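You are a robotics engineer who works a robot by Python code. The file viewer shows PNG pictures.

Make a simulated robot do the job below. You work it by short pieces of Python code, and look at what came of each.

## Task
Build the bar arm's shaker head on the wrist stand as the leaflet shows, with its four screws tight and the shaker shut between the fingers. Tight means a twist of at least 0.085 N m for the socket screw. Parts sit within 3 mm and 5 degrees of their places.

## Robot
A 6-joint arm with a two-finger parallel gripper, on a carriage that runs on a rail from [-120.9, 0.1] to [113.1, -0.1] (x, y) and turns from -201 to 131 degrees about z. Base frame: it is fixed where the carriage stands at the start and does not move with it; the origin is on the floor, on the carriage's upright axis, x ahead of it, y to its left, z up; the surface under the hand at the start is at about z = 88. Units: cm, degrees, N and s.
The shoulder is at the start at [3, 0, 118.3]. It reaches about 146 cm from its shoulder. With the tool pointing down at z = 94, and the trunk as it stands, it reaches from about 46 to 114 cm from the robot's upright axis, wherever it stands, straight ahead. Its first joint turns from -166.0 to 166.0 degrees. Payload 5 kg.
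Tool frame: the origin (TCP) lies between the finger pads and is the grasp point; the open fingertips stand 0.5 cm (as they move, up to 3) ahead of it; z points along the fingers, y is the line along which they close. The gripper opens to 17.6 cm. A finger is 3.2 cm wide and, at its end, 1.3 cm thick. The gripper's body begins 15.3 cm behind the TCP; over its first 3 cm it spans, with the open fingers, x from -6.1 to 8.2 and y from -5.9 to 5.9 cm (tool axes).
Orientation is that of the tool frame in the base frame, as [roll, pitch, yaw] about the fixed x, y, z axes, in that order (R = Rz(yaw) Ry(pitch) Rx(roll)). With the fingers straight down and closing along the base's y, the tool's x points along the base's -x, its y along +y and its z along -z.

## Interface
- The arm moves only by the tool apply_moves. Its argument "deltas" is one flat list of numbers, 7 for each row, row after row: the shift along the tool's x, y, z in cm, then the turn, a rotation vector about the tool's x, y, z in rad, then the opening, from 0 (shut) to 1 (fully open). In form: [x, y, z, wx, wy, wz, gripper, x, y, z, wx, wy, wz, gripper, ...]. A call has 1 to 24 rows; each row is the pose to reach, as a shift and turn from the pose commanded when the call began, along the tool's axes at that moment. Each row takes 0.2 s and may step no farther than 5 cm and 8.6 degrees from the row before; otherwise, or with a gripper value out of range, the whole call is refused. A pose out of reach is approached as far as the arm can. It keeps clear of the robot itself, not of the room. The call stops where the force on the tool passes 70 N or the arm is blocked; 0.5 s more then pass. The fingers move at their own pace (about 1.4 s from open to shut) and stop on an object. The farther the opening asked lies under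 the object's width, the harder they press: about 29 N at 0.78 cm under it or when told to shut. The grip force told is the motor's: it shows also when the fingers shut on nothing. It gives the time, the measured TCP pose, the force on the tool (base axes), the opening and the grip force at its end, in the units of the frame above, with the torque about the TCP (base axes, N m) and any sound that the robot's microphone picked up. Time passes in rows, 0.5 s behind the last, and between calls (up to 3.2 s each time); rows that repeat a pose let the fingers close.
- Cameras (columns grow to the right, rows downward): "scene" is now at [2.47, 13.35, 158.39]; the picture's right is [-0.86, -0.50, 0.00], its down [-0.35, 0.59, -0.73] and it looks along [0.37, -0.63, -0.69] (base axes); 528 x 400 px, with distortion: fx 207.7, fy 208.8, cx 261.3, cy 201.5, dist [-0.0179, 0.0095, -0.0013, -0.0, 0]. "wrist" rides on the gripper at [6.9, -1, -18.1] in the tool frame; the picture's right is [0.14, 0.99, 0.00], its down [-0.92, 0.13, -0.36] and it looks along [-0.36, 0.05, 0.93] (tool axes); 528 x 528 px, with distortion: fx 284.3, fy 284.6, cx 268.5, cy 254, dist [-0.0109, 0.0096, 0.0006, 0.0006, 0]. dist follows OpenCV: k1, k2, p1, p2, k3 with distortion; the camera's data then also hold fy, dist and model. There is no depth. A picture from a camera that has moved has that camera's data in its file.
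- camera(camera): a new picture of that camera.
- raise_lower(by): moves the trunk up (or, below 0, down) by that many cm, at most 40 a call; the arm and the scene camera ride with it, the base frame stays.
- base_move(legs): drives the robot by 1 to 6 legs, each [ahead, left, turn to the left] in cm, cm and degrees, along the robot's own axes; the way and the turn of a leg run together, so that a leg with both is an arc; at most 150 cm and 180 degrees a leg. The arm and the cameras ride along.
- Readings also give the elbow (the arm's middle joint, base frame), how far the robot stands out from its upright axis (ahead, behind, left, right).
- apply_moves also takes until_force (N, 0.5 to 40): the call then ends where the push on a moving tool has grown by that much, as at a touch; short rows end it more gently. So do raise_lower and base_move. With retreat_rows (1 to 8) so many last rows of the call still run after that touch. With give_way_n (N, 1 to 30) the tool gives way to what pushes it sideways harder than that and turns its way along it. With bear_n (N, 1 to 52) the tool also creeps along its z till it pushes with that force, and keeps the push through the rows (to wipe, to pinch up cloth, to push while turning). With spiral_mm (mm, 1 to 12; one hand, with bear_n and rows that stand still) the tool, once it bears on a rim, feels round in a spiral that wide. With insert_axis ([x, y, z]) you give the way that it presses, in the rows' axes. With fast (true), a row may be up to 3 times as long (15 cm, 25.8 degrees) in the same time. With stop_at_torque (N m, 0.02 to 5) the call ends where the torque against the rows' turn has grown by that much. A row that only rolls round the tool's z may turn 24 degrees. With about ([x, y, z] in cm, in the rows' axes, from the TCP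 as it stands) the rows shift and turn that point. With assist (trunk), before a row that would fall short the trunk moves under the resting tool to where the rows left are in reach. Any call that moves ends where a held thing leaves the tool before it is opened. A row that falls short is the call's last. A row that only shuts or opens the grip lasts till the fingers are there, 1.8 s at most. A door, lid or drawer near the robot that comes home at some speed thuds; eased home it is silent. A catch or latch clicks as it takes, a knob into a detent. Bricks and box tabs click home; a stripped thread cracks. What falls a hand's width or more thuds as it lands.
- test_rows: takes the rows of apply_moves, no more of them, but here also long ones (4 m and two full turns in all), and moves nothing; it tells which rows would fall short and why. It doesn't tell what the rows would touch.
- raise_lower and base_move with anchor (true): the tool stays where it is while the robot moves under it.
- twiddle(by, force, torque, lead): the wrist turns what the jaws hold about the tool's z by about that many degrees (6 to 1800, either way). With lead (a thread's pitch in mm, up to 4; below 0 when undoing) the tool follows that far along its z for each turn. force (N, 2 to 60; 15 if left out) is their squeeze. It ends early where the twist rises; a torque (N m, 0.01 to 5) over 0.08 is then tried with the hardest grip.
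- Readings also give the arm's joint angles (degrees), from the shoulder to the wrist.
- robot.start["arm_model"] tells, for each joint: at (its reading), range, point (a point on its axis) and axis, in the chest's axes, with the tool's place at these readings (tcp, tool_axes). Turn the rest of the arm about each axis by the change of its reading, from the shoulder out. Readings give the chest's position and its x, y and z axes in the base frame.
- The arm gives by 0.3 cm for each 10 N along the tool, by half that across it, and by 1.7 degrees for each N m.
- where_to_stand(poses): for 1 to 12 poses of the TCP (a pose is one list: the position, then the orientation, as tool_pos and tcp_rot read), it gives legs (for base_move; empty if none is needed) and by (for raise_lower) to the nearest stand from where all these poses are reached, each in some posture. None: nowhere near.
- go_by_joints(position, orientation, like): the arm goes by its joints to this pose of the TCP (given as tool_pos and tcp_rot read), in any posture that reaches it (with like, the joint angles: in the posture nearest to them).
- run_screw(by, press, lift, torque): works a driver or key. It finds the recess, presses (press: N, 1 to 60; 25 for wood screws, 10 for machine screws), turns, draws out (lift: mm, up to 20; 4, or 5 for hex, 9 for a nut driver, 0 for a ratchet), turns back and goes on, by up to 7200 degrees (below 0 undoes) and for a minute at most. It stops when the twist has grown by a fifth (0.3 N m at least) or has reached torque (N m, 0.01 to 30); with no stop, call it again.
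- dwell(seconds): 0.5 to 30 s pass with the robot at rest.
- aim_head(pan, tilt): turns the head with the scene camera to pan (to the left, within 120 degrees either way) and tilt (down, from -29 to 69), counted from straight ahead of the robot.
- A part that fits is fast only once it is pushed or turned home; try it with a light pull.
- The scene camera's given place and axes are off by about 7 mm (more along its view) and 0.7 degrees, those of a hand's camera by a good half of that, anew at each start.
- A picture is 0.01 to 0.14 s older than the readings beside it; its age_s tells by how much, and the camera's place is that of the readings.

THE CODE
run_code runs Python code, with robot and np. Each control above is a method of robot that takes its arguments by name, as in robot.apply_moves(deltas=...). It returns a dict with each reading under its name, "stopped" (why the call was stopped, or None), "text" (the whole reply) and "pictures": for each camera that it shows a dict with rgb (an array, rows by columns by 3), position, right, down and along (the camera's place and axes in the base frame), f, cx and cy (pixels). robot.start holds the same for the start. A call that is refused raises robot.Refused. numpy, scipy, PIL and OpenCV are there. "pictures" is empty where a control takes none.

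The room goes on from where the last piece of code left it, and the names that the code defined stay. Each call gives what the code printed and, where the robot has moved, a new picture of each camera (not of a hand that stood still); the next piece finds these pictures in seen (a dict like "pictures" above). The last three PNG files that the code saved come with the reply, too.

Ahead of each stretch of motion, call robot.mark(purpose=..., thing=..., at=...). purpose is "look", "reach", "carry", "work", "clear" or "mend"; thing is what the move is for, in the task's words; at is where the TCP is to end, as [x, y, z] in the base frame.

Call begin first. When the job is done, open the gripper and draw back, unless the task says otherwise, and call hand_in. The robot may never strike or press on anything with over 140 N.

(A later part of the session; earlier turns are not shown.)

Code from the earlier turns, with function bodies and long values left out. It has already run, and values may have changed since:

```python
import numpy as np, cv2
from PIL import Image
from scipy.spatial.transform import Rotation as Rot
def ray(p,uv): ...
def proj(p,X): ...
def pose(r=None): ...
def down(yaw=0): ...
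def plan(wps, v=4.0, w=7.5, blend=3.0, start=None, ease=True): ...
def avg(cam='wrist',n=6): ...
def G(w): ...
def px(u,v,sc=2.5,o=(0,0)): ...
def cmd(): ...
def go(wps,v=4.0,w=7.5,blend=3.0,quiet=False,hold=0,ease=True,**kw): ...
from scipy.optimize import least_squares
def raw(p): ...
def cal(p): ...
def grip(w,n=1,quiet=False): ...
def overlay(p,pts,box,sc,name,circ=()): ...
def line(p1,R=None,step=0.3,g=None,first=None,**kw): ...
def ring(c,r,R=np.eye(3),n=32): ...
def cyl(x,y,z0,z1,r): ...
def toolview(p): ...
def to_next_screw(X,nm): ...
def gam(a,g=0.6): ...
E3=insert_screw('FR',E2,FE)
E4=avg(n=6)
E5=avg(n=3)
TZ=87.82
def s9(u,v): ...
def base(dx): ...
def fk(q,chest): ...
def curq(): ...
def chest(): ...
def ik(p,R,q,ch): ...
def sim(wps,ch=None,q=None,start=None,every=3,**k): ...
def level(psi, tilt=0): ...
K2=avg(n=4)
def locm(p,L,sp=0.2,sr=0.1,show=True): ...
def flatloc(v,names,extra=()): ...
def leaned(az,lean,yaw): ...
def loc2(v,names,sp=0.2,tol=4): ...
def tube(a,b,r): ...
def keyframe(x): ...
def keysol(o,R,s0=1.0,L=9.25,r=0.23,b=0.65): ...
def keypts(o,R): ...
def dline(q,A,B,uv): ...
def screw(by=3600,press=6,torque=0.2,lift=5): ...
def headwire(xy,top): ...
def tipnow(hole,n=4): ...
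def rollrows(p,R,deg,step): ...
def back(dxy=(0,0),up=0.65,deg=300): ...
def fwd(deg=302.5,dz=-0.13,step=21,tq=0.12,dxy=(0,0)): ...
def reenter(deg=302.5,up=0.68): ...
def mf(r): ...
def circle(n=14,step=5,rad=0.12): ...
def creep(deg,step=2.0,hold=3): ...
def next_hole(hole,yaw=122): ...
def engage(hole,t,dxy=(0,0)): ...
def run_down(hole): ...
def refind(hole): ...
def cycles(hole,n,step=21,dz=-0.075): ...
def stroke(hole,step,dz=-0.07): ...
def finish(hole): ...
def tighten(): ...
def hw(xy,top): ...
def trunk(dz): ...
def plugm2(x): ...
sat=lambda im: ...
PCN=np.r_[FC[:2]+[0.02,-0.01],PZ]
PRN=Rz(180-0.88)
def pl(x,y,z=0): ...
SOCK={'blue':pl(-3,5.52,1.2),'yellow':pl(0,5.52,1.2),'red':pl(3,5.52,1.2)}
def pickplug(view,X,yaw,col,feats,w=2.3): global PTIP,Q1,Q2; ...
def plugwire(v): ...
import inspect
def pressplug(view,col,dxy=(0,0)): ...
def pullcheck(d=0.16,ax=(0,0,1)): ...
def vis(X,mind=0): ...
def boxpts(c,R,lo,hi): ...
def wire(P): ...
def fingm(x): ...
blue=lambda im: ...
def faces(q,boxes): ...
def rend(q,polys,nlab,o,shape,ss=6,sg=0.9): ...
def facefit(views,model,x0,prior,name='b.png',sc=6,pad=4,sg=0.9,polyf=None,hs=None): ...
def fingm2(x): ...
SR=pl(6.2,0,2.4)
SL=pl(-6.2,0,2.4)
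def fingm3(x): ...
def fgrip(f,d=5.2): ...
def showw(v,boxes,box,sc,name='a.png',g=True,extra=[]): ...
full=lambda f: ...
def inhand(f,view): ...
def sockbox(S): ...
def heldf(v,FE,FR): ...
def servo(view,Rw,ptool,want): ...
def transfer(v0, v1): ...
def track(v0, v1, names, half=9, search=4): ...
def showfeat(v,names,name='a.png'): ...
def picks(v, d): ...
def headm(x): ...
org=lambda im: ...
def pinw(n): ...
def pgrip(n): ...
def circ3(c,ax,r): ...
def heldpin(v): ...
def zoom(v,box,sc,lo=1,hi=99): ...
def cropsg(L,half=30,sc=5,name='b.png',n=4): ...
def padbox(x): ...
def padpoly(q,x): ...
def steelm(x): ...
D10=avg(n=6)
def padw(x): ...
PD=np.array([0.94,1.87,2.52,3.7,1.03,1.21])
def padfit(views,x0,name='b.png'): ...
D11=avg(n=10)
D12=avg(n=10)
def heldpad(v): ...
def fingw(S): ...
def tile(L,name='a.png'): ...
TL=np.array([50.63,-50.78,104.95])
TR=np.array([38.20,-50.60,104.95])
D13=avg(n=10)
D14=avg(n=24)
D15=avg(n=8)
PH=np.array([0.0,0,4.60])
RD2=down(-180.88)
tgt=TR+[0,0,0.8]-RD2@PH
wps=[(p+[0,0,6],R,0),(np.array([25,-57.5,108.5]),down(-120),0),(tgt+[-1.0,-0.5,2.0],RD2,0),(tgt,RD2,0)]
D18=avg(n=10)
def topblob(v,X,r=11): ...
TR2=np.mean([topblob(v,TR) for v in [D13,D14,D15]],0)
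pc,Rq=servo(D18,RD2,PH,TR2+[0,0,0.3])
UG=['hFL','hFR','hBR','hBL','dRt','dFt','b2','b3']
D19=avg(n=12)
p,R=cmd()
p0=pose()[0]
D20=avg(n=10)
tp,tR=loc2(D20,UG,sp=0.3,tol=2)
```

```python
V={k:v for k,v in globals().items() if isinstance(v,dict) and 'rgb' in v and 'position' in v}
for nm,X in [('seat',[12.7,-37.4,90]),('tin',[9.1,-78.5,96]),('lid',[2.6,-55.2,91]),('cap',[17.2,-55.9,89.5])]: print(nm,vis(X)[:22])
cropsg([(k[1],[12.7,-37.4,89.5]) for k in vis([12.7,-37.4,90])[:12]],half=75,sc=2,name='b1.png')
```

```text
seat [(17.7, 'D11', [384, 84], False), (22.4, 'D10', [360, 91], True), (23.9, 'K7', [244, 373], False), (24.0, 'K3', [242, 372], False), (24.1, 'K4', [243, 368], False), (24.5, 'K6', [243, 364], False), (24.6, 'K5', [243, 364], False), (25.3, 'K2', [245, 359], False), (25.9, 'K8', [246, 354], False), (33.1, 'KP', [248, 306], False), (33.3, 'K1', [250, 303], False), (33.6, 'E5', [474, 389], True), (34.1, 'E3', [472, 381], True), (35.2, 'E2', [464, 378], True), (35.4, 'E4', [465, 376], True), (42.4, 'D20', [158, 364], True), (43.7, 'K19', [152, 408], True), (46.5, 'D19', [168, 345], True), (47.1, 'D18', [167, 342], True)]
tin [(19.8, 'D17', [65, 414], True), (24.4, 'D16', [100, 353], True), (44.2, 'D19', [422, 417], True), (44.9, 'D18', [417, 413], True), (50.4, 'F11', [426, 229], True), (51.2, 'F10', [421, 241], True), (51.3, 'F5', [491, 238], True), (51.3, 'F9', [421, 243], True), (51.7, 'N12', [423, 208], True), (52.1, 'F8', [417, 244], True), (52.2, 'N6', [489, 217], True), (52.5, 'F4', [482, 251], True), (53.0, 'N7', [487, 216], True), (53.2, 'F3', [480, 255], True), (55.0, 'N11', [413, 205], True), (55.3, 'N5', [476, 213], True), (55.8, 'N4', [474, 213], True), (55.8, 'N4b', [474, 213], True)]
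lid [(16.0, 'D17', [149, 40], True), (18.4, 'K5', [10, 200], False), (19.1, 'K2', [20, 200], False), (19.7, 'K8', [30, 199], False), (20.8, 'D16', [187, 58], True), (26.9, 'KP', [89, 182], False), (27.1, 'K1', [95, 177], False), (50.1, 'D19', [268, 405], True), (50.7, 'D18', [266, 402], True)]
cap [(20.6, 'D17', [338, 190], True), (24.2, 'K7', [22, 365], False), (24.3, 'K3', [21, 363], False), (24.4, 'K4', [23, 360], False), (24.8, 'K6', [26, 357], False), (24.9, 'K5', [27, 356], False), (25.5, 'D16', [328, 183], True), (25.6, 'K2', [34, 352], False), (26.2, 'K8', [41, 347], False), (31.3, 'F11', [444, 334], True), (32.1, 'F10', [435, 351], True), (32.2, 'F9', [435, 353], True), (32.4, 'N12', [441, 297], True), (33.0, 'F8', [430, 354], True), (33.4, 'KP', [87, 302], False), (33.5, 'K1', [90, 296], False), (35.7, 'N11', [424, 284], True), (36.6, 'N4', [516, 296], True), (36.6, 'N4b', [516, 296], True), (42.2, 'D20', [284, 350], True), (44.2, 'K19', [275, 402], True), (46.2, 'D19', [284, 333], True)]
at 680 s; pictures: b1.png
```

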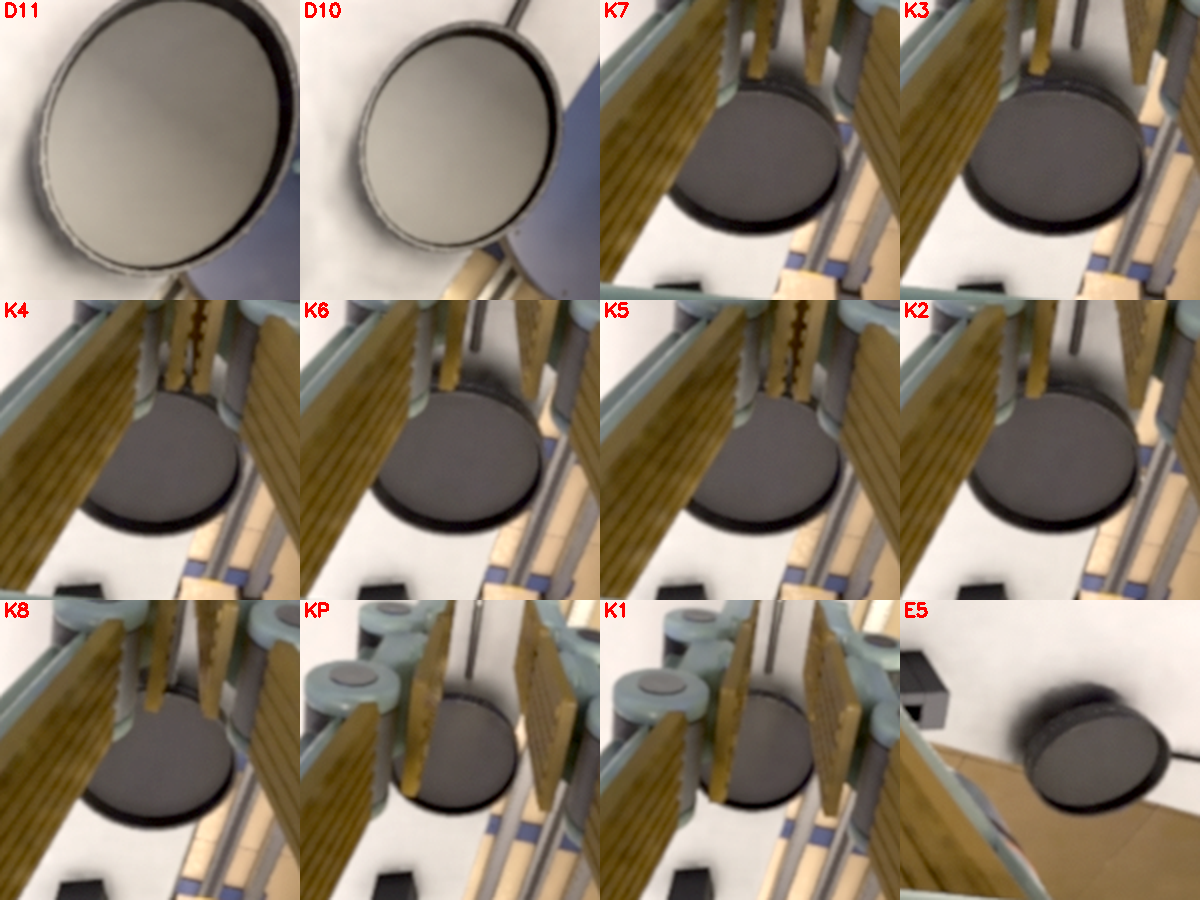

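```python
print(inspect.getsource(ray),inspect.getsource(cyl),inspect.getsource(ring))
def hull3(q,P):
    uv=proj(q,P).astype(np.float32); return P[cv2.convexHull(uv,returnPoints=False).ravel()]
def rng(x,y,z,r,n=48):
    a=np.linspace(0,2*np.pi,n,endpoint=False); return np.stack([x+r*np.cos(a),y+r*np.sin(a),z+0*a],1)
def clipdisc(q,x,y,ztop,rtop,zf,rf):
    # floor disc seen through the opening, laid into the plane of the opening
    C=q['position']; F=rng(x,y,zf,rf); F=C+(F-C)*((ztop-C[2])/(zf-C[2]))
    a,P=cv2.intersectConvexConvex((F[:,:2]*100).astype(np.float32),(rng(x,y,ztop,rtop)[:,:2]*100).astype(np.float32))
    if P is None: return None
    P=P.reshape(-1,2)/100; return np.c_[P,np.full(len(P),ztop)]
def seatpoly(q,x): # x,y,ztop,R,wall height,wall thickness,depth,foot r, foot bottom
    return [(0,hull3(q,np.vstack([rng(x[0],x[1],x[8],x[7]),rng(x[0],x[1],x[2]-x[4],x[7])]))),(1,hull3(q,np.vstack([rng(x[0],x[1],x[2],x[3]),rng(x[0],x[1],x[2]-x[4],x[3])]))),(2,rng(x[0],x[1],x[2],x[3])),(3,rng(x[0],x[1],x[2],x[3]-x[5])),(4,clipdisc(q,x[0],x[1],x[2],x[3]-x[5],x[2]-x[6],x[3]-x[5]))]
st=facefit([D10,D11,E3,E5,E4],None,[12.7,-37.4,90.5,3.7,1.0,0.25,0.6,2.0,88.6],[1,1,1,1,.5,.2,.3,.5,.5],polyf=seatpoly,name='b1.png',sc=3,pad=2); print(st)
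Image.fromarray(np.hstack([zoom(E5,(430,350,520,420),8),zoom(E3,(428,342,518,412),8)])).save('a.png')
```

```text
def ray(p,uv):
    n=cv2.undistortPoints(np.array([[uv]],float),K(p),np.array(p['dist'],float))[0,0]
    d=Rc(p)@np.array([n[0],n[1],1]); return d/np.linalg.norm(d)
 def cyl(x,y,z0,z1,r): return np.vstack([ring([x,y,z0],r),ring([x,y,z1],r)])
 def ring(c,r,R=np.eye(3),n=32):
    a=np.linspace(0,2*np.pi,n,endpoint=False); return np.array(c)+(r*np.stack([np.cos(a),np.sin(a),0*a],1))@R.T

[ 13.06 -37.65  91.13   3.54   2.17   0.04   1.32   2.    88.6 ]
at 680 s; pictures: b1.png, a.png
```

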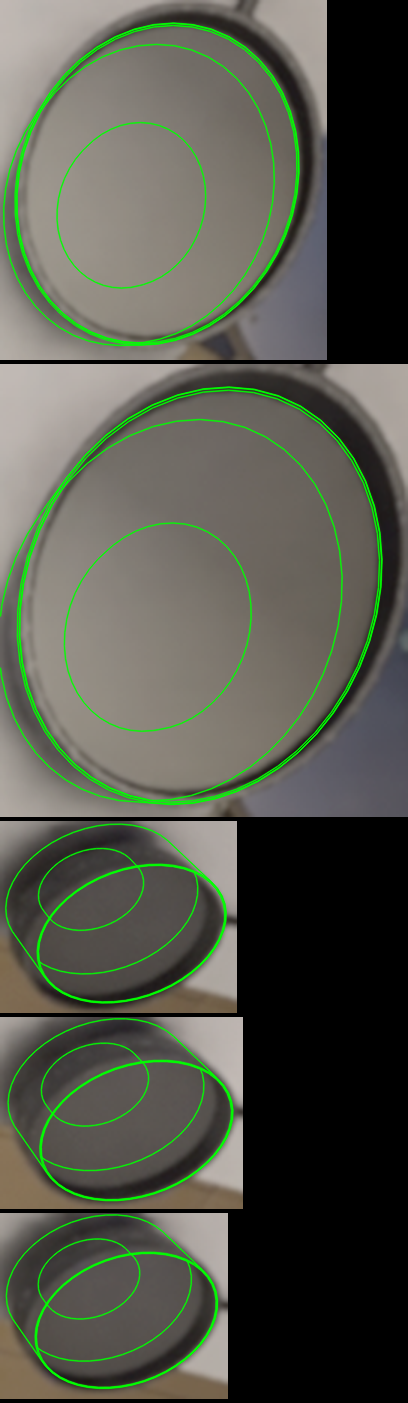

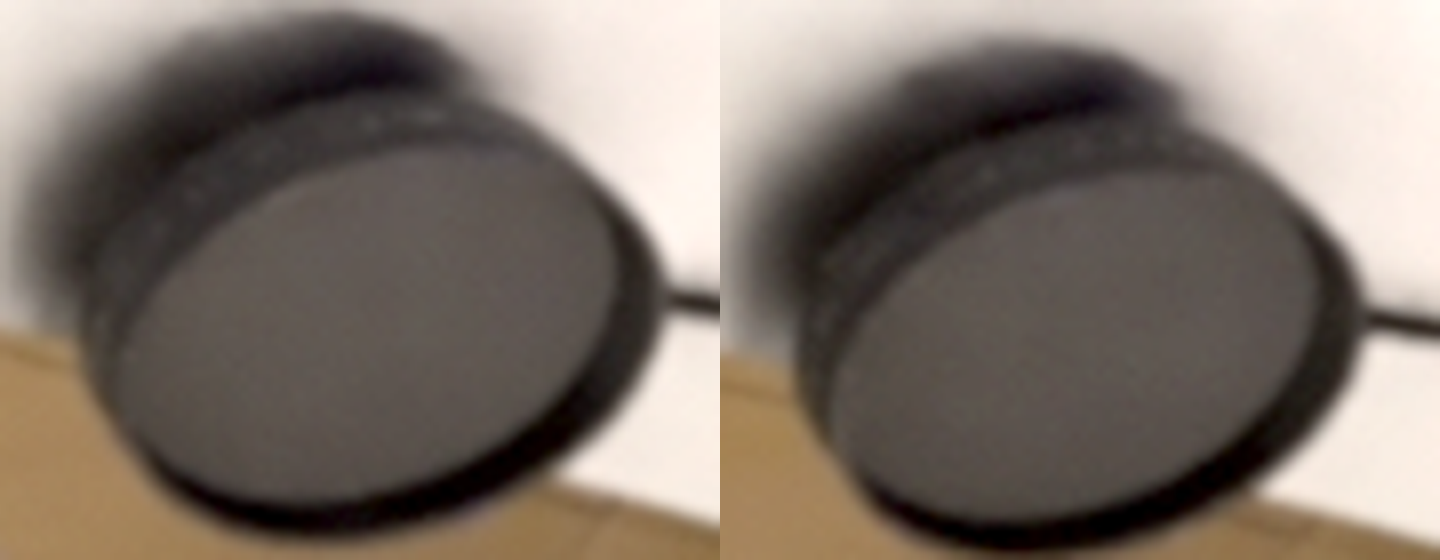

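```python
Image.fromarray(zoom(D10,(300,15,430,155),7)).save('b1.png')
Image.fromarray(zoom(K2,(190,310,305,405),8)).save('b2.png')
print(raw(K2)[0],raw(D10)[0],D10['fit'][0])
```

```text
[  1.81 -38.22  92.18] [ 25.97 -38.26  97.57] [ 25.95 -38.25  97.57]
at 680 s; pictures: b1.png, b2.png
```

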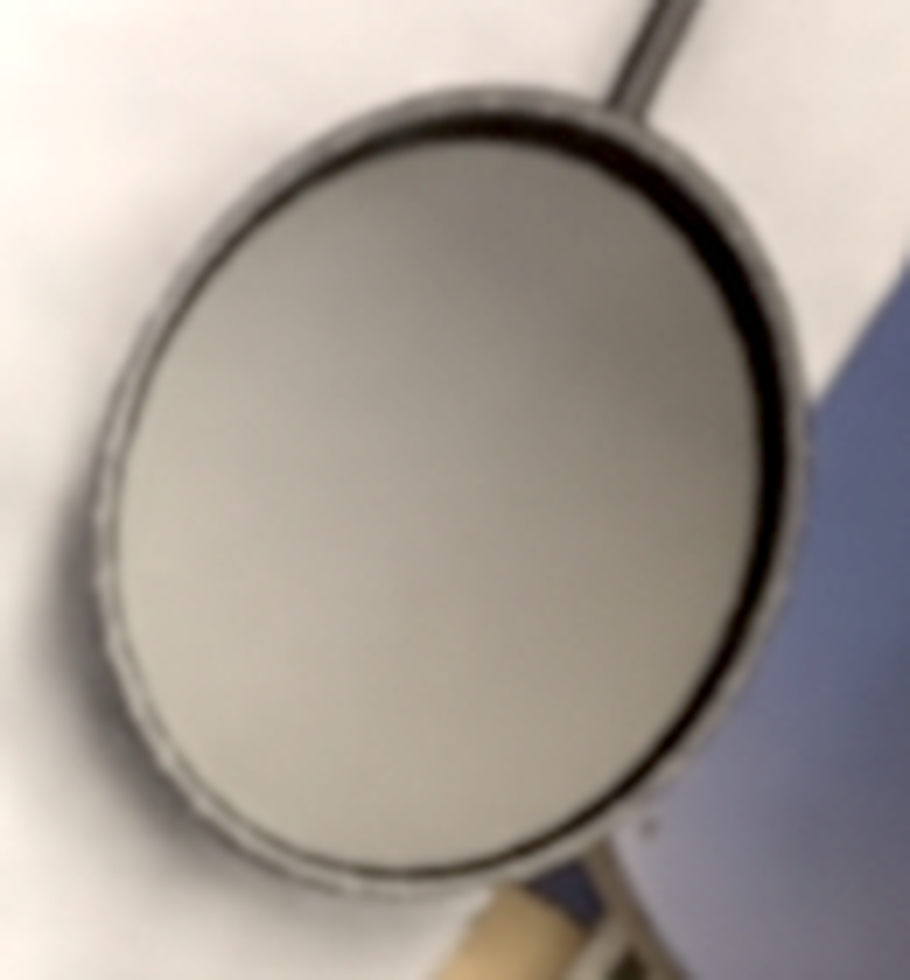

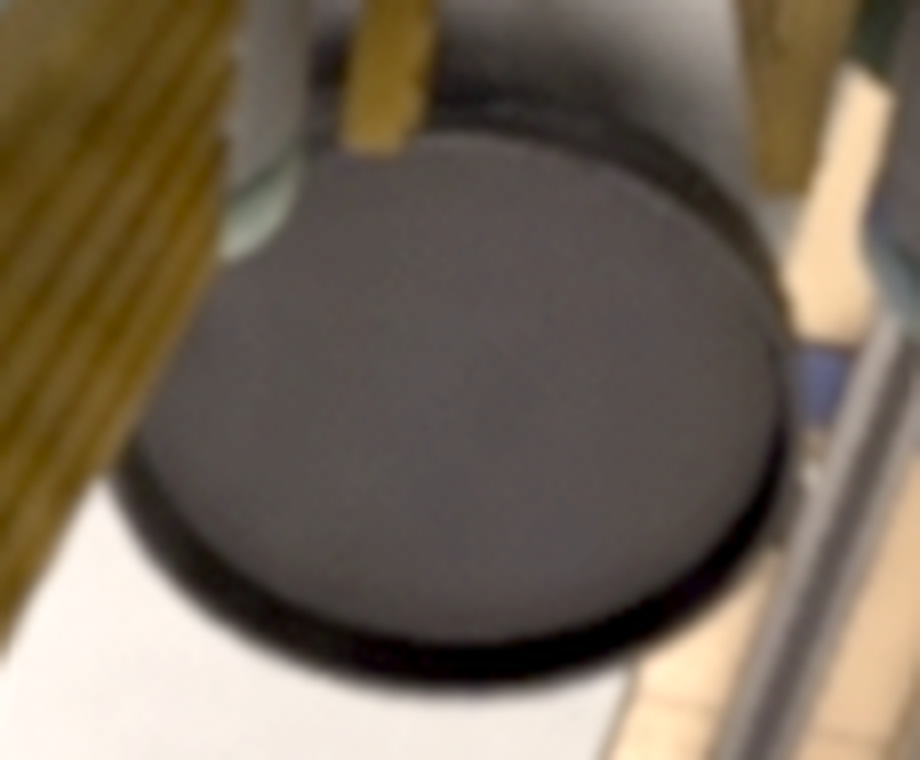

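```python
def circfit(obs,x0,prior=None,show=True):
    # obs: list of (view, pixel); level circle x,y,z,r
    Rr=[(cal(v)['position'],ray(cal(v),uv)) for v,uv in obs]; x0=np.array(x0,float); prior=np.array(prior if prior is not None else [9,9,9,9],float)
    def res(x):
        o=[]
        for C,d in Rr:
            t=(x[2]-C[2])/d[2]; P=C+t*d; n=P[:2]-x[:2]; e=np.linalg.norm(n)-x[3]; n/=np.linalg.norm(n)
            s=np.sqrt(max(1-(d[:2]@n)**2/(1-(d[:2]@np.array([-n[1],n[0]]))**2),1e-3)); o.append(e*s/t*284/0.4)
        return np.r_[o,(x-x0)/prior]
    s=least_squares(res,x0,loss='soft_l1')
    if show: print(s.x,'rms px',np.sqrt(np.mean(s.fun[:-4]**2))*0.4)
    return s.x
o1=[(D10,px(u,v,7,(300,15))) for u,v in [(490,85),(360,112),(240,195),(150,320),(97,500),(110,640),(175,790),(290,875),(400,893),(560,865),(690,770),(790,590),(812,450),(780,280),(690,155)]]
o2=[(K2,px(u,v,8,(190,310))) for u,v in [(110,480),(200,598),(330,672),(460,697),(600,675),(720,600),(790,490)]]
o3=[(E5,px(u,v,8,(430,350))) for u,v in [(670,300),(630,410),(520,495),(330,545),(200,515),(630,205)]]+[(E3,px(u-720,v,8,(428,342))) for u,v in [(1367,320),(1325,432),(1215,515),(1030,560),(1325,228)]]
so=circfit(o1+o2+o3,[12.7,-37.4,90.5,3.7])
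f_1=[(D10,px(u,v,7,(300,15))) for u,v in [(480,140),(600,168),(700,255),(757,430),(735,600),(660,745),(350,165)]]
f_2=[(K2,px(u,v,8,(190,310))) for u,v in [(140,445),(240,575),(450,645),(640,600),(760,470)]]
f_3=[(E5,px(u,v,8,(430,350))) for u,v in [(618,280),(570,385),(450,470),(300,503),(200,485)]]
sf=circfit(f_1+f_2+f_3,[so[0],so[1],90,3.5])
w=dict(E5); w['rgb']=gam(E5['rgb']); overlay(w,[],(430,350,520,420),10,'a.png',[(so[:3],so[3]),(sf[:3],sf[3],(255,0,0)),(so[:3]-[0,0,1.2],so[3],(0,0,255)),(np.r_[so[:2],TZ],1.15,(255,255,0))])
```

```text
[ 12.59 -37.33  90.58   3.9 ] rms px 0.6813036812195861
[ 12.6  -37.32  90.13   3.57] rms px 0.3457378918637577
at 680 s; pictures: a.png
```

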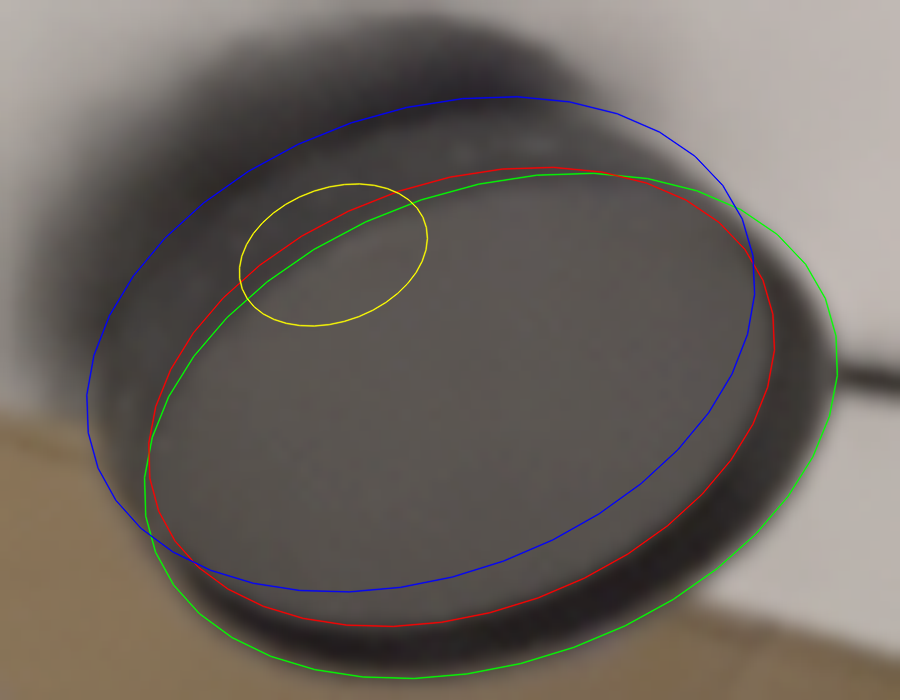

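```python
PC=pl(0,0,0); print(PC)
v_=SOCK['blue'][:2]-PC[:2]; YS=np.degrees(np.arctan2(v_[1],v_[0]))-90; print(YS,np.linalg.norm(v_))
RS=down(YS); print(RS.round(2))
ks=np.r_[so[:2],90.6-0.7+2.8]+0.5*RS[:,0]
robot.mark(purpose='clear',thing='second pad',at=[38.2,-50.6,110.5])
p,R=cmd(); r=grip(3.8,quiet=True)
robot.mark(purpose='reach',thing='seat',at=ks.round(1).tolist())
wps=[(p+[0,0,5.2],R,G(3.8)),(np.array([27,-44,108.5]),down(-168),G(6.5)),(ks+[0,0,7.5],RS,G(9.3)),(ks+[0,0,3.5],RS,G(9.3))]
sim(wps+[(ks,RS,0)],v=3.3,w=6,blend=1.5)
r=go(wps,v=3.3,w=6,blend=1.5)
S2=avg(n=8); print(loc2(S2,['b1','b2','b3','hFR','hBR','dRt','dFt','hFL','hBL'],sp=0.3,tol=4))
w=dict(S2); w['rgb']=gam(S2['rgb']); overlay(w,[],(170,150,370,330),5,'a.png',[(so[:3],so[3]),(sf[:3],sf[3],(255,0,0))])
```

```text
[ 44.45 -50.68  93.8 ]
-152.35688139368798 6.282547254100045
[[ 0.89  0.46  0.  ]
 [ 0.46 -0.89  0.  ]
 [ 0.    0.   -1.  ]]
0 [ 38.1 -50.4 107.2] [ 42.  38. 105.   0.  37. 139.] step 1 
3 [ 33.  -47.4 109.7] [ 43.  33. 112.   0.  35. 132.] step 4 
6 [ 25.  -43.  107.3] [ 45.  29. 124.   0.  27. 121.] step 4 
9 [ 17.5 -39.3 102.9] [ 48.  30. 135.   0.  15. 109.] step 4 
12 [ 13.  -37.1  96.5] [ 50.  36. 141.   0.   3. 102.] step 4 
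14 [ 13.  -37.1  92.7] [ 50.  40. 142.  -0.  -2. 102.] step 1 
max step 4.264017102554902
{'time': 684.3, 'stopped': None, 'tool_pos': [13.26, -37.2, 96.32], 'tcp_rot': [-180.0, 0.1, 27.2], 'ft_force': [0.3, -0.2, 0.9], 'moment': [-0.02, -0.05, 0.01], 'width': 9.27, 'gripper_force': 0.1, 'joint angles': [49.9, 35.9, 0.0, 141.2, -0.9, 3.0, 103.7]}
  > joints allow a turn about the tool's z of: [80.0, -290.0]
[]
Traceback (most recent call last):
  File "code81", line 10, in loc2
    print([n for n,b in Lq]); return locm(v,Lq,sp=sp)
                                     ~~~~^^^^^^^^^^^^
  File "code75", line 7, in locm
    x=least_squares(res,np.zeros(6),loss='soft_l1',x_scale='jac').x
      ~~~~~~~~~~~~~^^^^^^^^^^^^^^^^^^^^^^^^^^^^^^^^^^^^^^^^^^^^^^
  File "code75", line 6, in res
    return np.r_[((fproj(p,Rw,pos,X)-U)/0.2).ravel(),x[:3]/sp,x[3:]/np.radians(sr)]
                   ~~~~~^^^^^^^^^^^^
  File "code11", line 15, in fproj
    c=(np.atleast_2d(X)-pos)@Rw; x=c[:,0]/c[:,2];y=c[:,1]/c[:,2]; k1,k2,p1,p2,k3=p['dist']; r2=x*x+y*y; f=1+k1*r2+k2*r2**2
       ~~~~~~~~~~~~~~~~^~~~
ValueError: operands could not be broadcast together with shapes (1,0) (3,)
at 684 s; pictures: scene, wrist
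```

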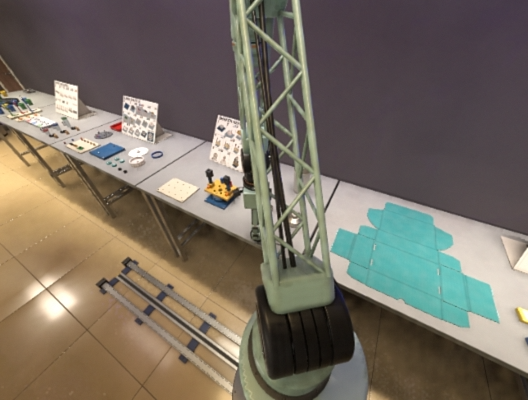

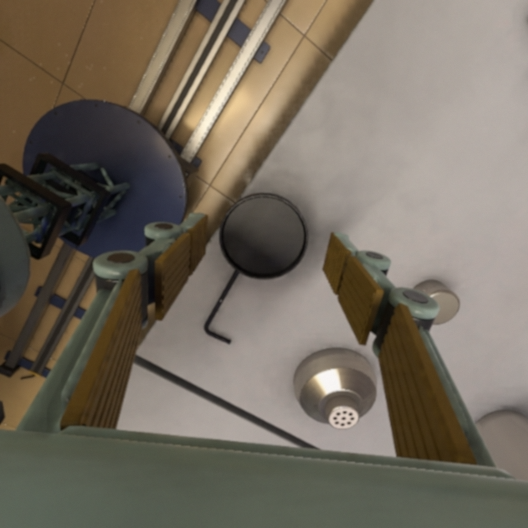

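```python
S2['fit']=raw(S2)
w=dict(S2); w['rgb']=gam(S2['rgb']); overlay(w,[],(208,180,318,290),9,'a.png',[(so[:3],so[3]),(sf[:3],sf[3],(255,0,0))])
Image.fromarray(zoom(S2,(208,180,318,290),9)).save('b.png')
```

```text
at 684 s; pictures: a.png, b.png
```

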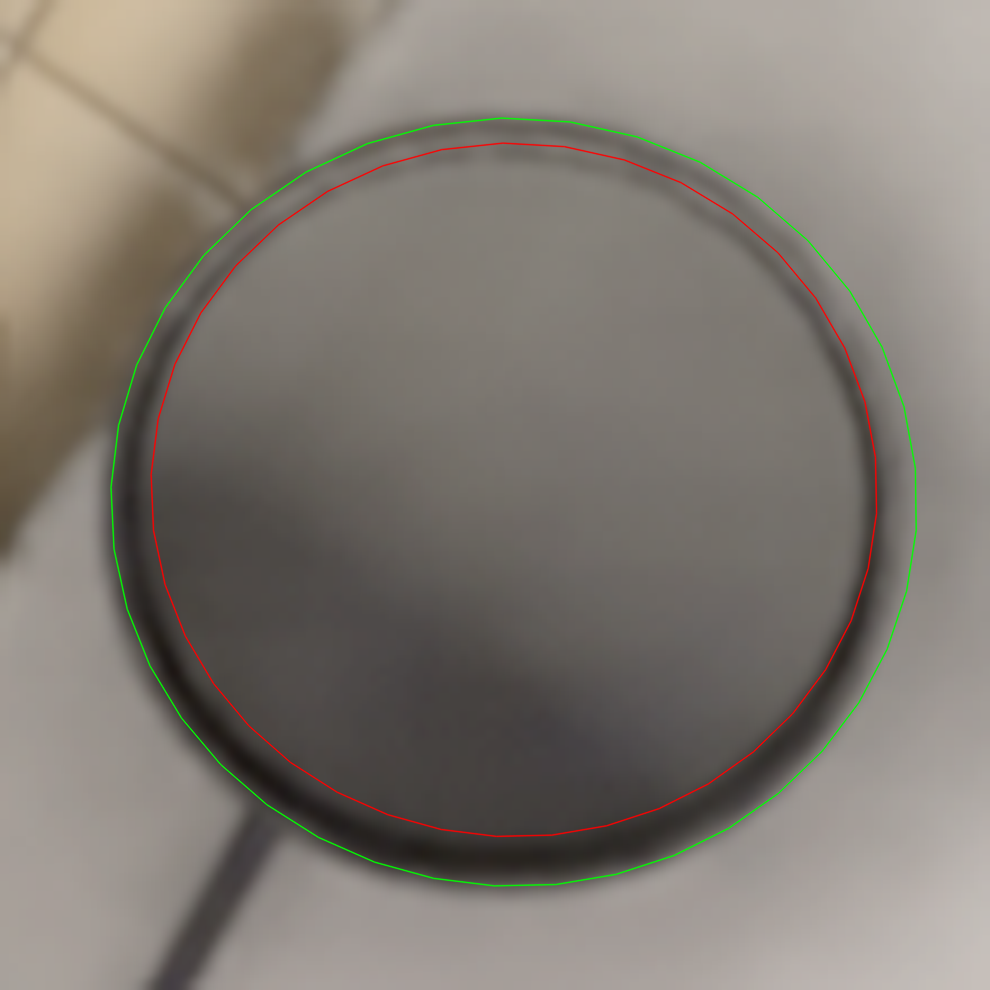

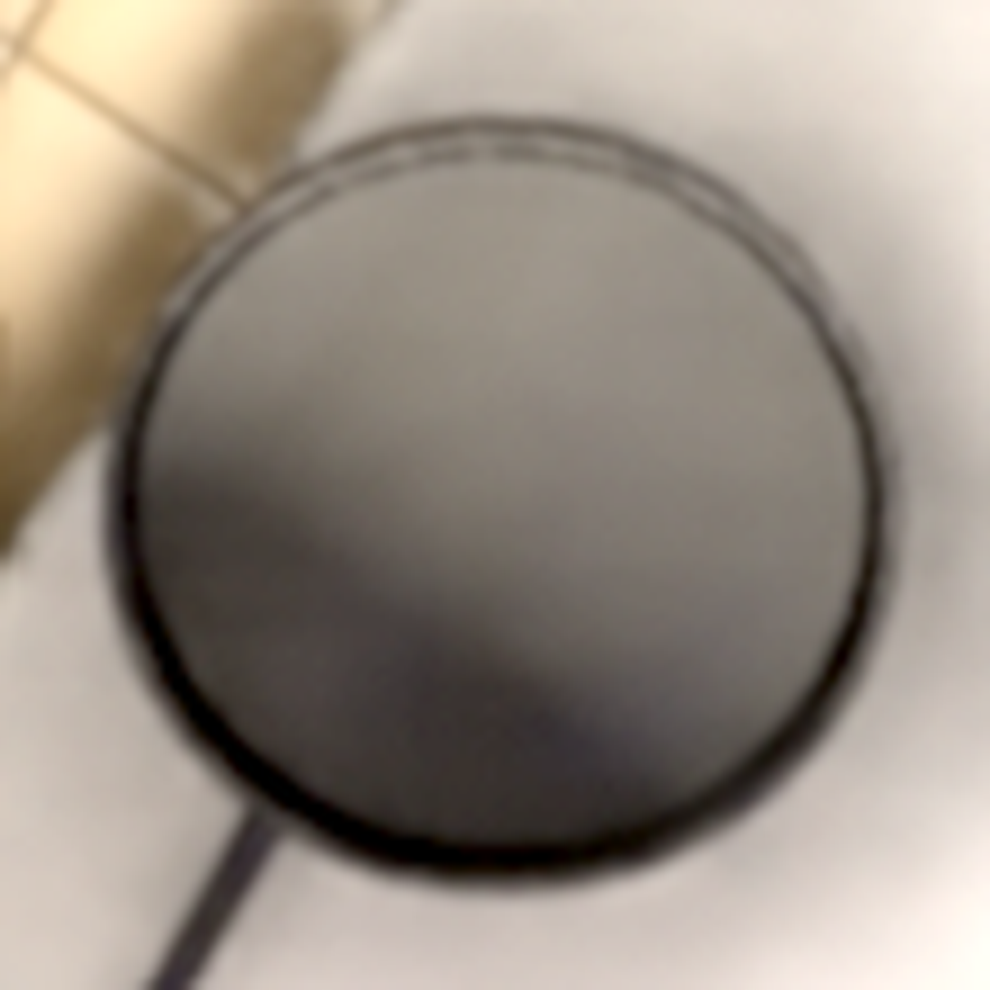

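```python
ob=[(S2,px(u,v,9,(208,180))) for u,v in [(103,490),(150,690),(270,820),(500,895),(720,845),(850,710),(903,500),(165,305),(845,320)]]
s2=circfit(ob,[so[0],so[1],90.6,3.9],prior=[9,9,0.01,9])
ks=np.r_[s2[:2],90.6-0.7+2.8]+0.5*RS[:,0]
d=ks-raw(S2)[0]; print(d)
p,R=cmd(); r=go([(p+[d[0],d[1],0],R,G(9.0))],v=0.6,quiet=True)
r=trunk(float(ks[2]-pose()[0][2]))
S3=avg(n=8); S3['fit']=raw(S3); tp,tR=raw(S3); print(tp,ks,tR.T@(s2[:3]-tp))
w=dict(S3); w['rgb']=gam(S3['rgb']); overlay(w,[],(170,170,370,330),5,'a.png',[(s2[:3],s2[3])])
```

```text
[ 12.44 -37.32  90.6    3.88] rms px 0.3004080702795101
[-0.28  0.09 -3.55]
{'time': 686.1, 'stopped': None, 'tool_pos': [12.85, -37.11, 92.65], 'tcp_rot': [-180.0, 0.1, 27.2], 'ft_force': [-0.1, -0.2, 0.1], 'moment': [0.01, -0.02, 0.01], 'width': 9.0, 'gripper_force': 0.1, 'joint angles': [50.0, 35.8, 0.0, 141.5, -2.1, 2.8, 104.7]}
[ 12.88 -36.99  92.65] [ 12.88 -37.09  92.7 ] [-0.54  0.1   2.05]
at 686 s; pictures: scene, wrist, a.png
```

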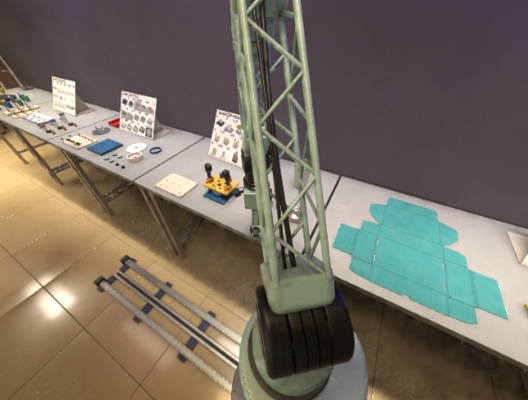

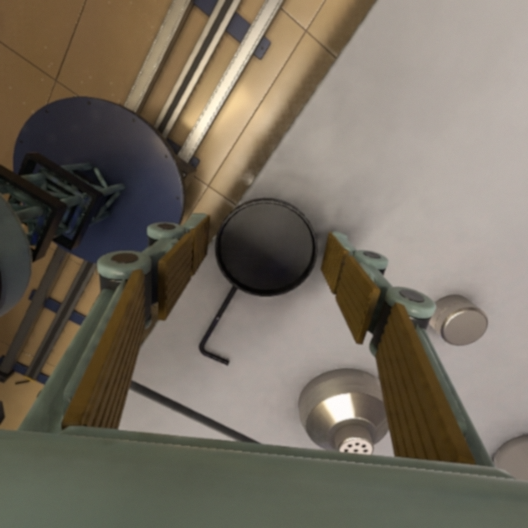

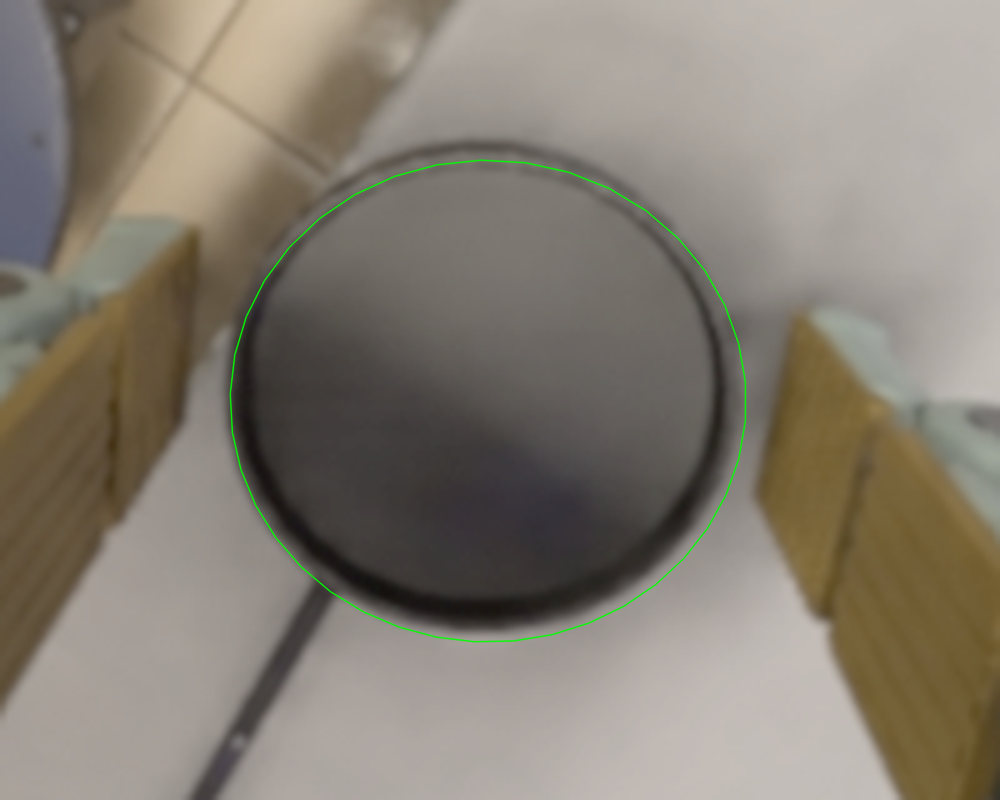

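```python
r=grip(7.2,quiet=True); r=grip(0)
S4=avg(n=10); S4['fit']=raw(S4)
Image.fromarray(zoom(S4,(195,185,335,305),7)).save('a.png')
```

```text
{'time': 687.2, 'stopped': None, 'tool_pos': [12.85, -37.11, 92.66], 'tcp_rot': [-180.0, 0.1, 27.2], 'ft_force': [0.3, 0.2, -0.4], 'moment': [0.0, -0.01, 0.0], 'width': 7.77, 'gripper_force': 27.5, 'joint angles': [50.0, 35.8, 0.0, 141.5, -2.1, 2.8, 104.7]}
  > mean force: [0.39, -0.37, 0.28]
  > joints allow a turn about the tool's z of: [80.0, -290.0]
at 687 s; pictures: scene, wrist, a.png
```

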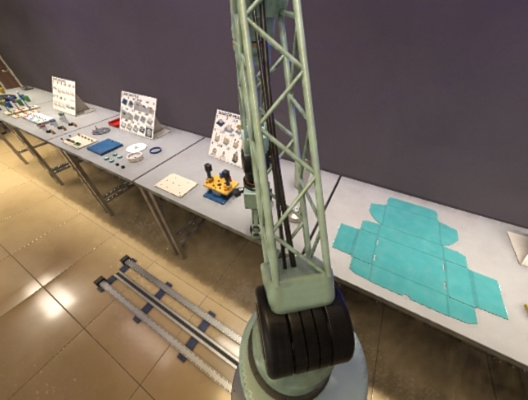

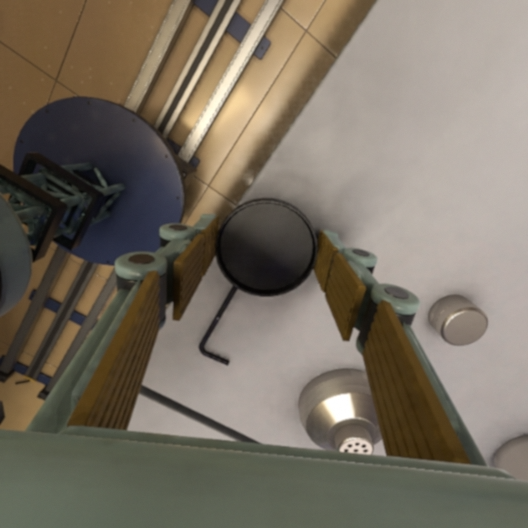

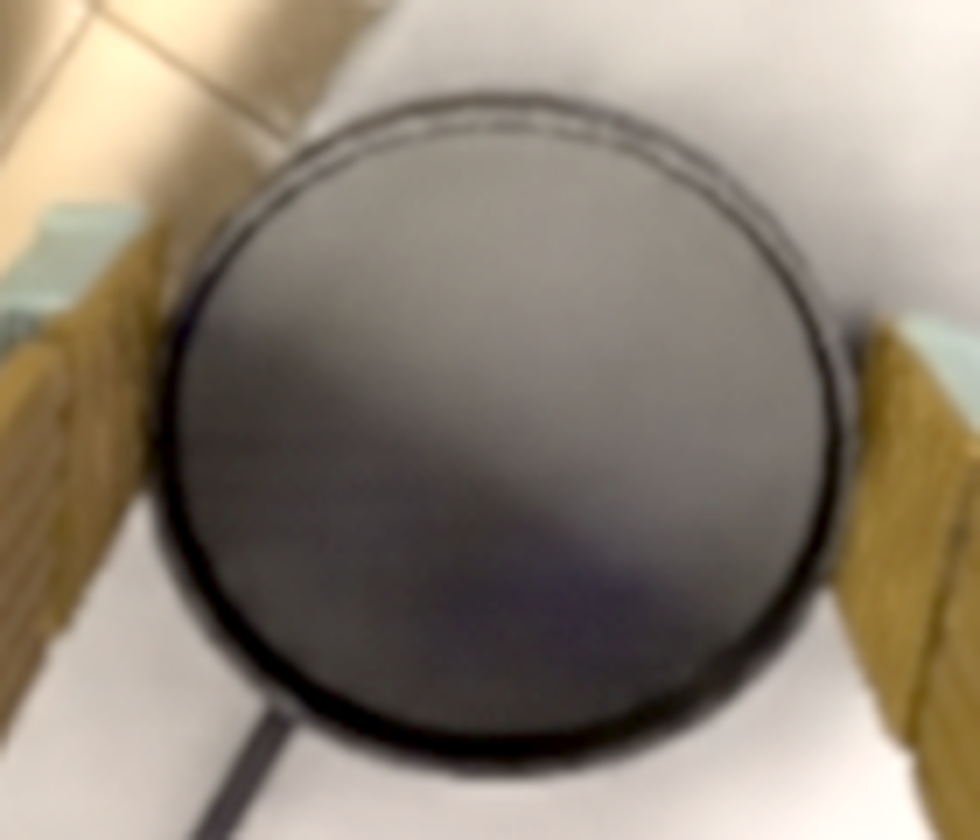

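```python
O=(195,185)
ob=[(S4,px(u,v,7,O)) for u,v in [(146,450),(183,590),(290,715),(400,768),(510,782),(680,740),(800,635),(860,450),(838,320),(782,215),(213,255),(500,106),(650,135),(350,138)]]
s4=circfit(ob,[12.5,-37.3,90.6,3.87],prior=[9,9,9,0.01]); tp,tR=raw(S4); print('rim centre in tool',tR.T@(s4[:3]-tp))
q=toolview(S4)
for (u,v),y in [((165,222),-3.885),((145,497),-3.885),((882,320),3.885),((832,585),3.885)]:
    d=ray(q,px(u,v,7,O)); print(q['position']+d*(y-q['position'][1])/d[1])
```

```text
[ 12.52 -37.24  90.55   3.87] rms px 0.4650301095149762
rim centre in tool [-0.43  0.06  2.11]
[ 1.54 -3.88  2.79]
[-1.73 -3.88  3.03]
[1.58 3.88 2.78]
[-1.4   3.88  2.36]
at 687 s; pictures: none, as the robot has not moved
```

```python
SH=np.array([-0.43,0.03,4.84]); SRIM=np.array([-0.43,0.03,2.11])
tgt=np.r_[PC[:2],104.0]-RS@SH; print(tgt)
robot.mark(purpose='carry',thing='seat',at=[float(tgt[0]),float(tgt[1]),97.6])
p,R=cmd()
wps=[(p+[0,0,5],RS,0),(np.array([30,-40.5,110.5]),RS,0),(tgt+[-2.0,2.5,3.0],RS,0),(tgt+[0,0,1.5],RS,0),(tgt,RS,0)]
for a,Ra,g in plan(wps,3.0,6,1.5,start=cmd())[5:]: print(a.round(1),(a+Ra@SH).round(1))
r=go(wps,v=3.0,w=6,blend=1.5)
S5=avg(n=10); print(loc2(S5,['hFL','hFR','hBR','hBL','dRt','dFt','b1','b2','b3','b4','t1','t5','tb1','t2','t4','t6','tb2'],sp=0.3,tol=4))
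def heldseat(v):
    tp,tR=v['fit']; return [circ3(tp+tR@SRIM,tR[:,2],3.87)]
PADS=[padbox(np.r_[TL[:2]+[0.02,-0.03],179.12,PD])+[0,0,100.9-TZ],padbox(np.r_[TR2[:2]+[0,-0.03],-0.88,PD])+[0,0,100.9-TZ]]
showw(S5,PADS+[boxpts(PCN,PRN,[-8,-4.25,-0.01],[8,6.85,0])],(160,90,380,340),4,extra=heldseat(S5)+[circ3(SOCK[c]+[0,0,2],[0,0,1],0.7) for c in SOCK])
```

```text
[ 44.81 -50.46 108.84]
[ 21.7 -38.8 104.4] [ 21.4 -39.   99.5]
[ 24.1 -39.3 106.1] [ 23.8 -39.5 101.3]
[ 26.4 -39.8 107.9] [ 26.1 -40.  103. ]
[ 28.8 -40.3 109.6] [ 28.4 -40.5 104.8]
[ 31.3 -41.2 110.6] [ 30.9 -41.5 105.8]
[ 33.8 -42.7 110.9] [ 33.4 -42.9 106.1]
[ 36.4 -44.2 111.2] [ 36.  -44.4 106.3]
[ 39.  -45.7 111.4] [ 38.6 -45.9 106.6]
[ 41.5 -47.2 111.7] [ 41.2 -47.4 106.9]
[ 43.6 -49.  111.2] [ 43.3 -49.2 106.4]
[ 44.7 -50.3 109.9] [ 44.3 -50.6 105.1]
[ 44.8 -50.5 108.8] [ 44.4 -50.7 104. ]
{'time': 691.0, 'stopped': None, 'tool_pos': [45.22, -50.78, 108.81], 'tcp_rot': [-180.0, 0.1, 27.2], 'ft_force': [0.8, 0.2, -1.2], 'moment': [0.05, -0.03, -0.01], 'width': 7.77, 'gripper_force': 27.5, 'joint angles': [38.7, 38.2, 0.0, 95.0, -0.1, 46.9, 114.0]}
  > joints allow a turn about the tool's z of: [50.0, -280.0]
['hFL', 'dFt', 'b1', 'b2', 'b3', 't1', 't5', 'tb1']
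fit [ 45.17 -50.72 108.8 ] d [-0.03  0.01  0.  ] [-0.06  0.02  0.11] [0.66 0.59 2.56 0.31 0.44 0.11 0.2  0.27]
(array([ 45.17, -50.72, 108.8 ]), array([[ 0.89,  0.46, -0.  ],
       [ 0.46, -0.89, -0.  ],
       [-0.  , -0.  , -1.  ]]))
at 691 s; pictures: scene, wrist, a.png
```

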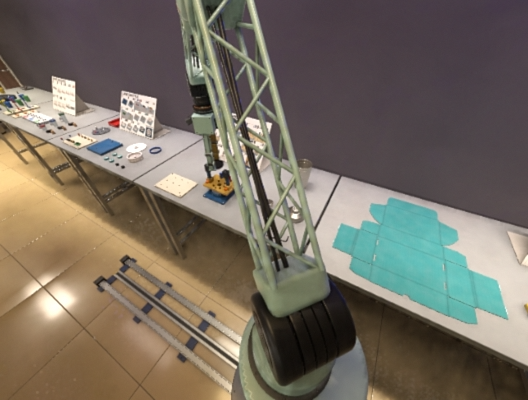

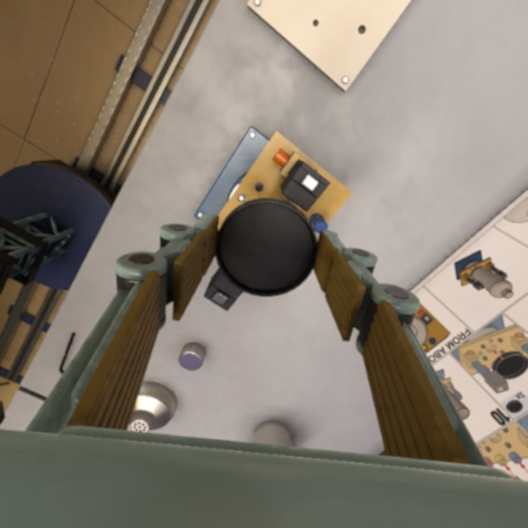

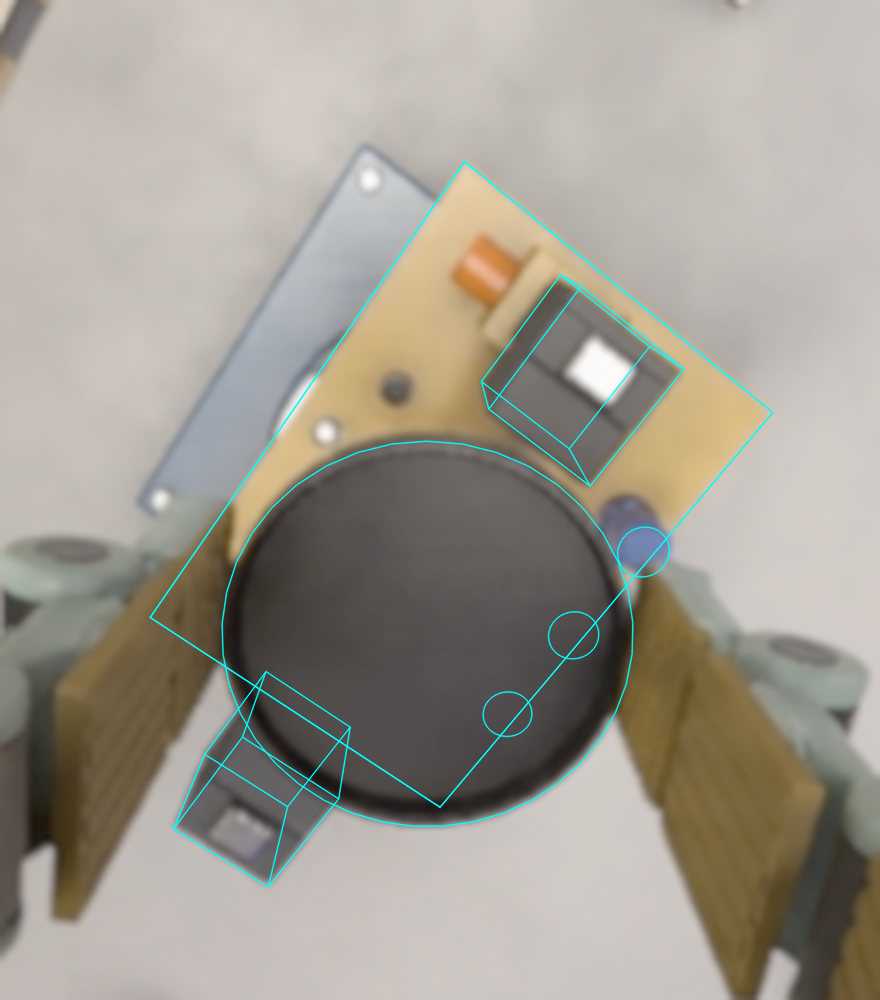

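```python
SF=['hFL','dFt','b2','b3','t1','t5','tb1']
pc,Rq=servo(S5,RS,SH,np.r_[PC[:2],95.3]); p,R=cmd()
r=go([(np.r_[pc[:2],p[2]-0.3],Rq,0)],v=0.6,quiet=True)
r=line(pc,R=Rq,step=0.6,until_force=5)
S6=avg(n=10); transfer(S5,S6); tp,tR=loc2(S6,SF,sp=0.3,tol=3); print('spigot',tp+tR@SH,PC,np.degrees(Rot.from_matrix(tR@RS.T).as_rotvec()))
showw(S6,PADS+[boxpts(PCN,PRN,[-8,-4.25,-0.01],[8,6.85,0])],(160,90,380,340),4,extra=heldseat(S6)+[circ3(SOCK[c]+[0,0,2],[0,0,1],0.7) for c in SOCK])
```

```text
{'time': 695.2, 'stopped': None, 'tool_pos': [44.7, -50.44, 100.24], 'tcp_rot': [180.0, 0.1, 27.8], 'ft_force': [0.7, 0.3, -0.4], 'moment': [-0.03, -0.02, 0.04], 'width': 7.77, 'gripper_force': 27.7, 'joint angles': [38.7, 42.9, 0.0, 98.3, -0.1, 38.9, 113.5]}
  > joints allow a turn about the tool's z of: [60.0, -280.0]
['b2', 'b3', 'tb1']
fit [ 44.63 -50.38 100.61] d [-0.06 -0.04  0.42] [ 0.01  0.08 -0.14] [0.26 1.78 0.13]
spigot [ 44.25 -50.61  95.77] [ 44.45 -50.68  93.8 ] [-0.02  0.19  0.03]
at 695 s; pictures: scene, wrist, a.png
```

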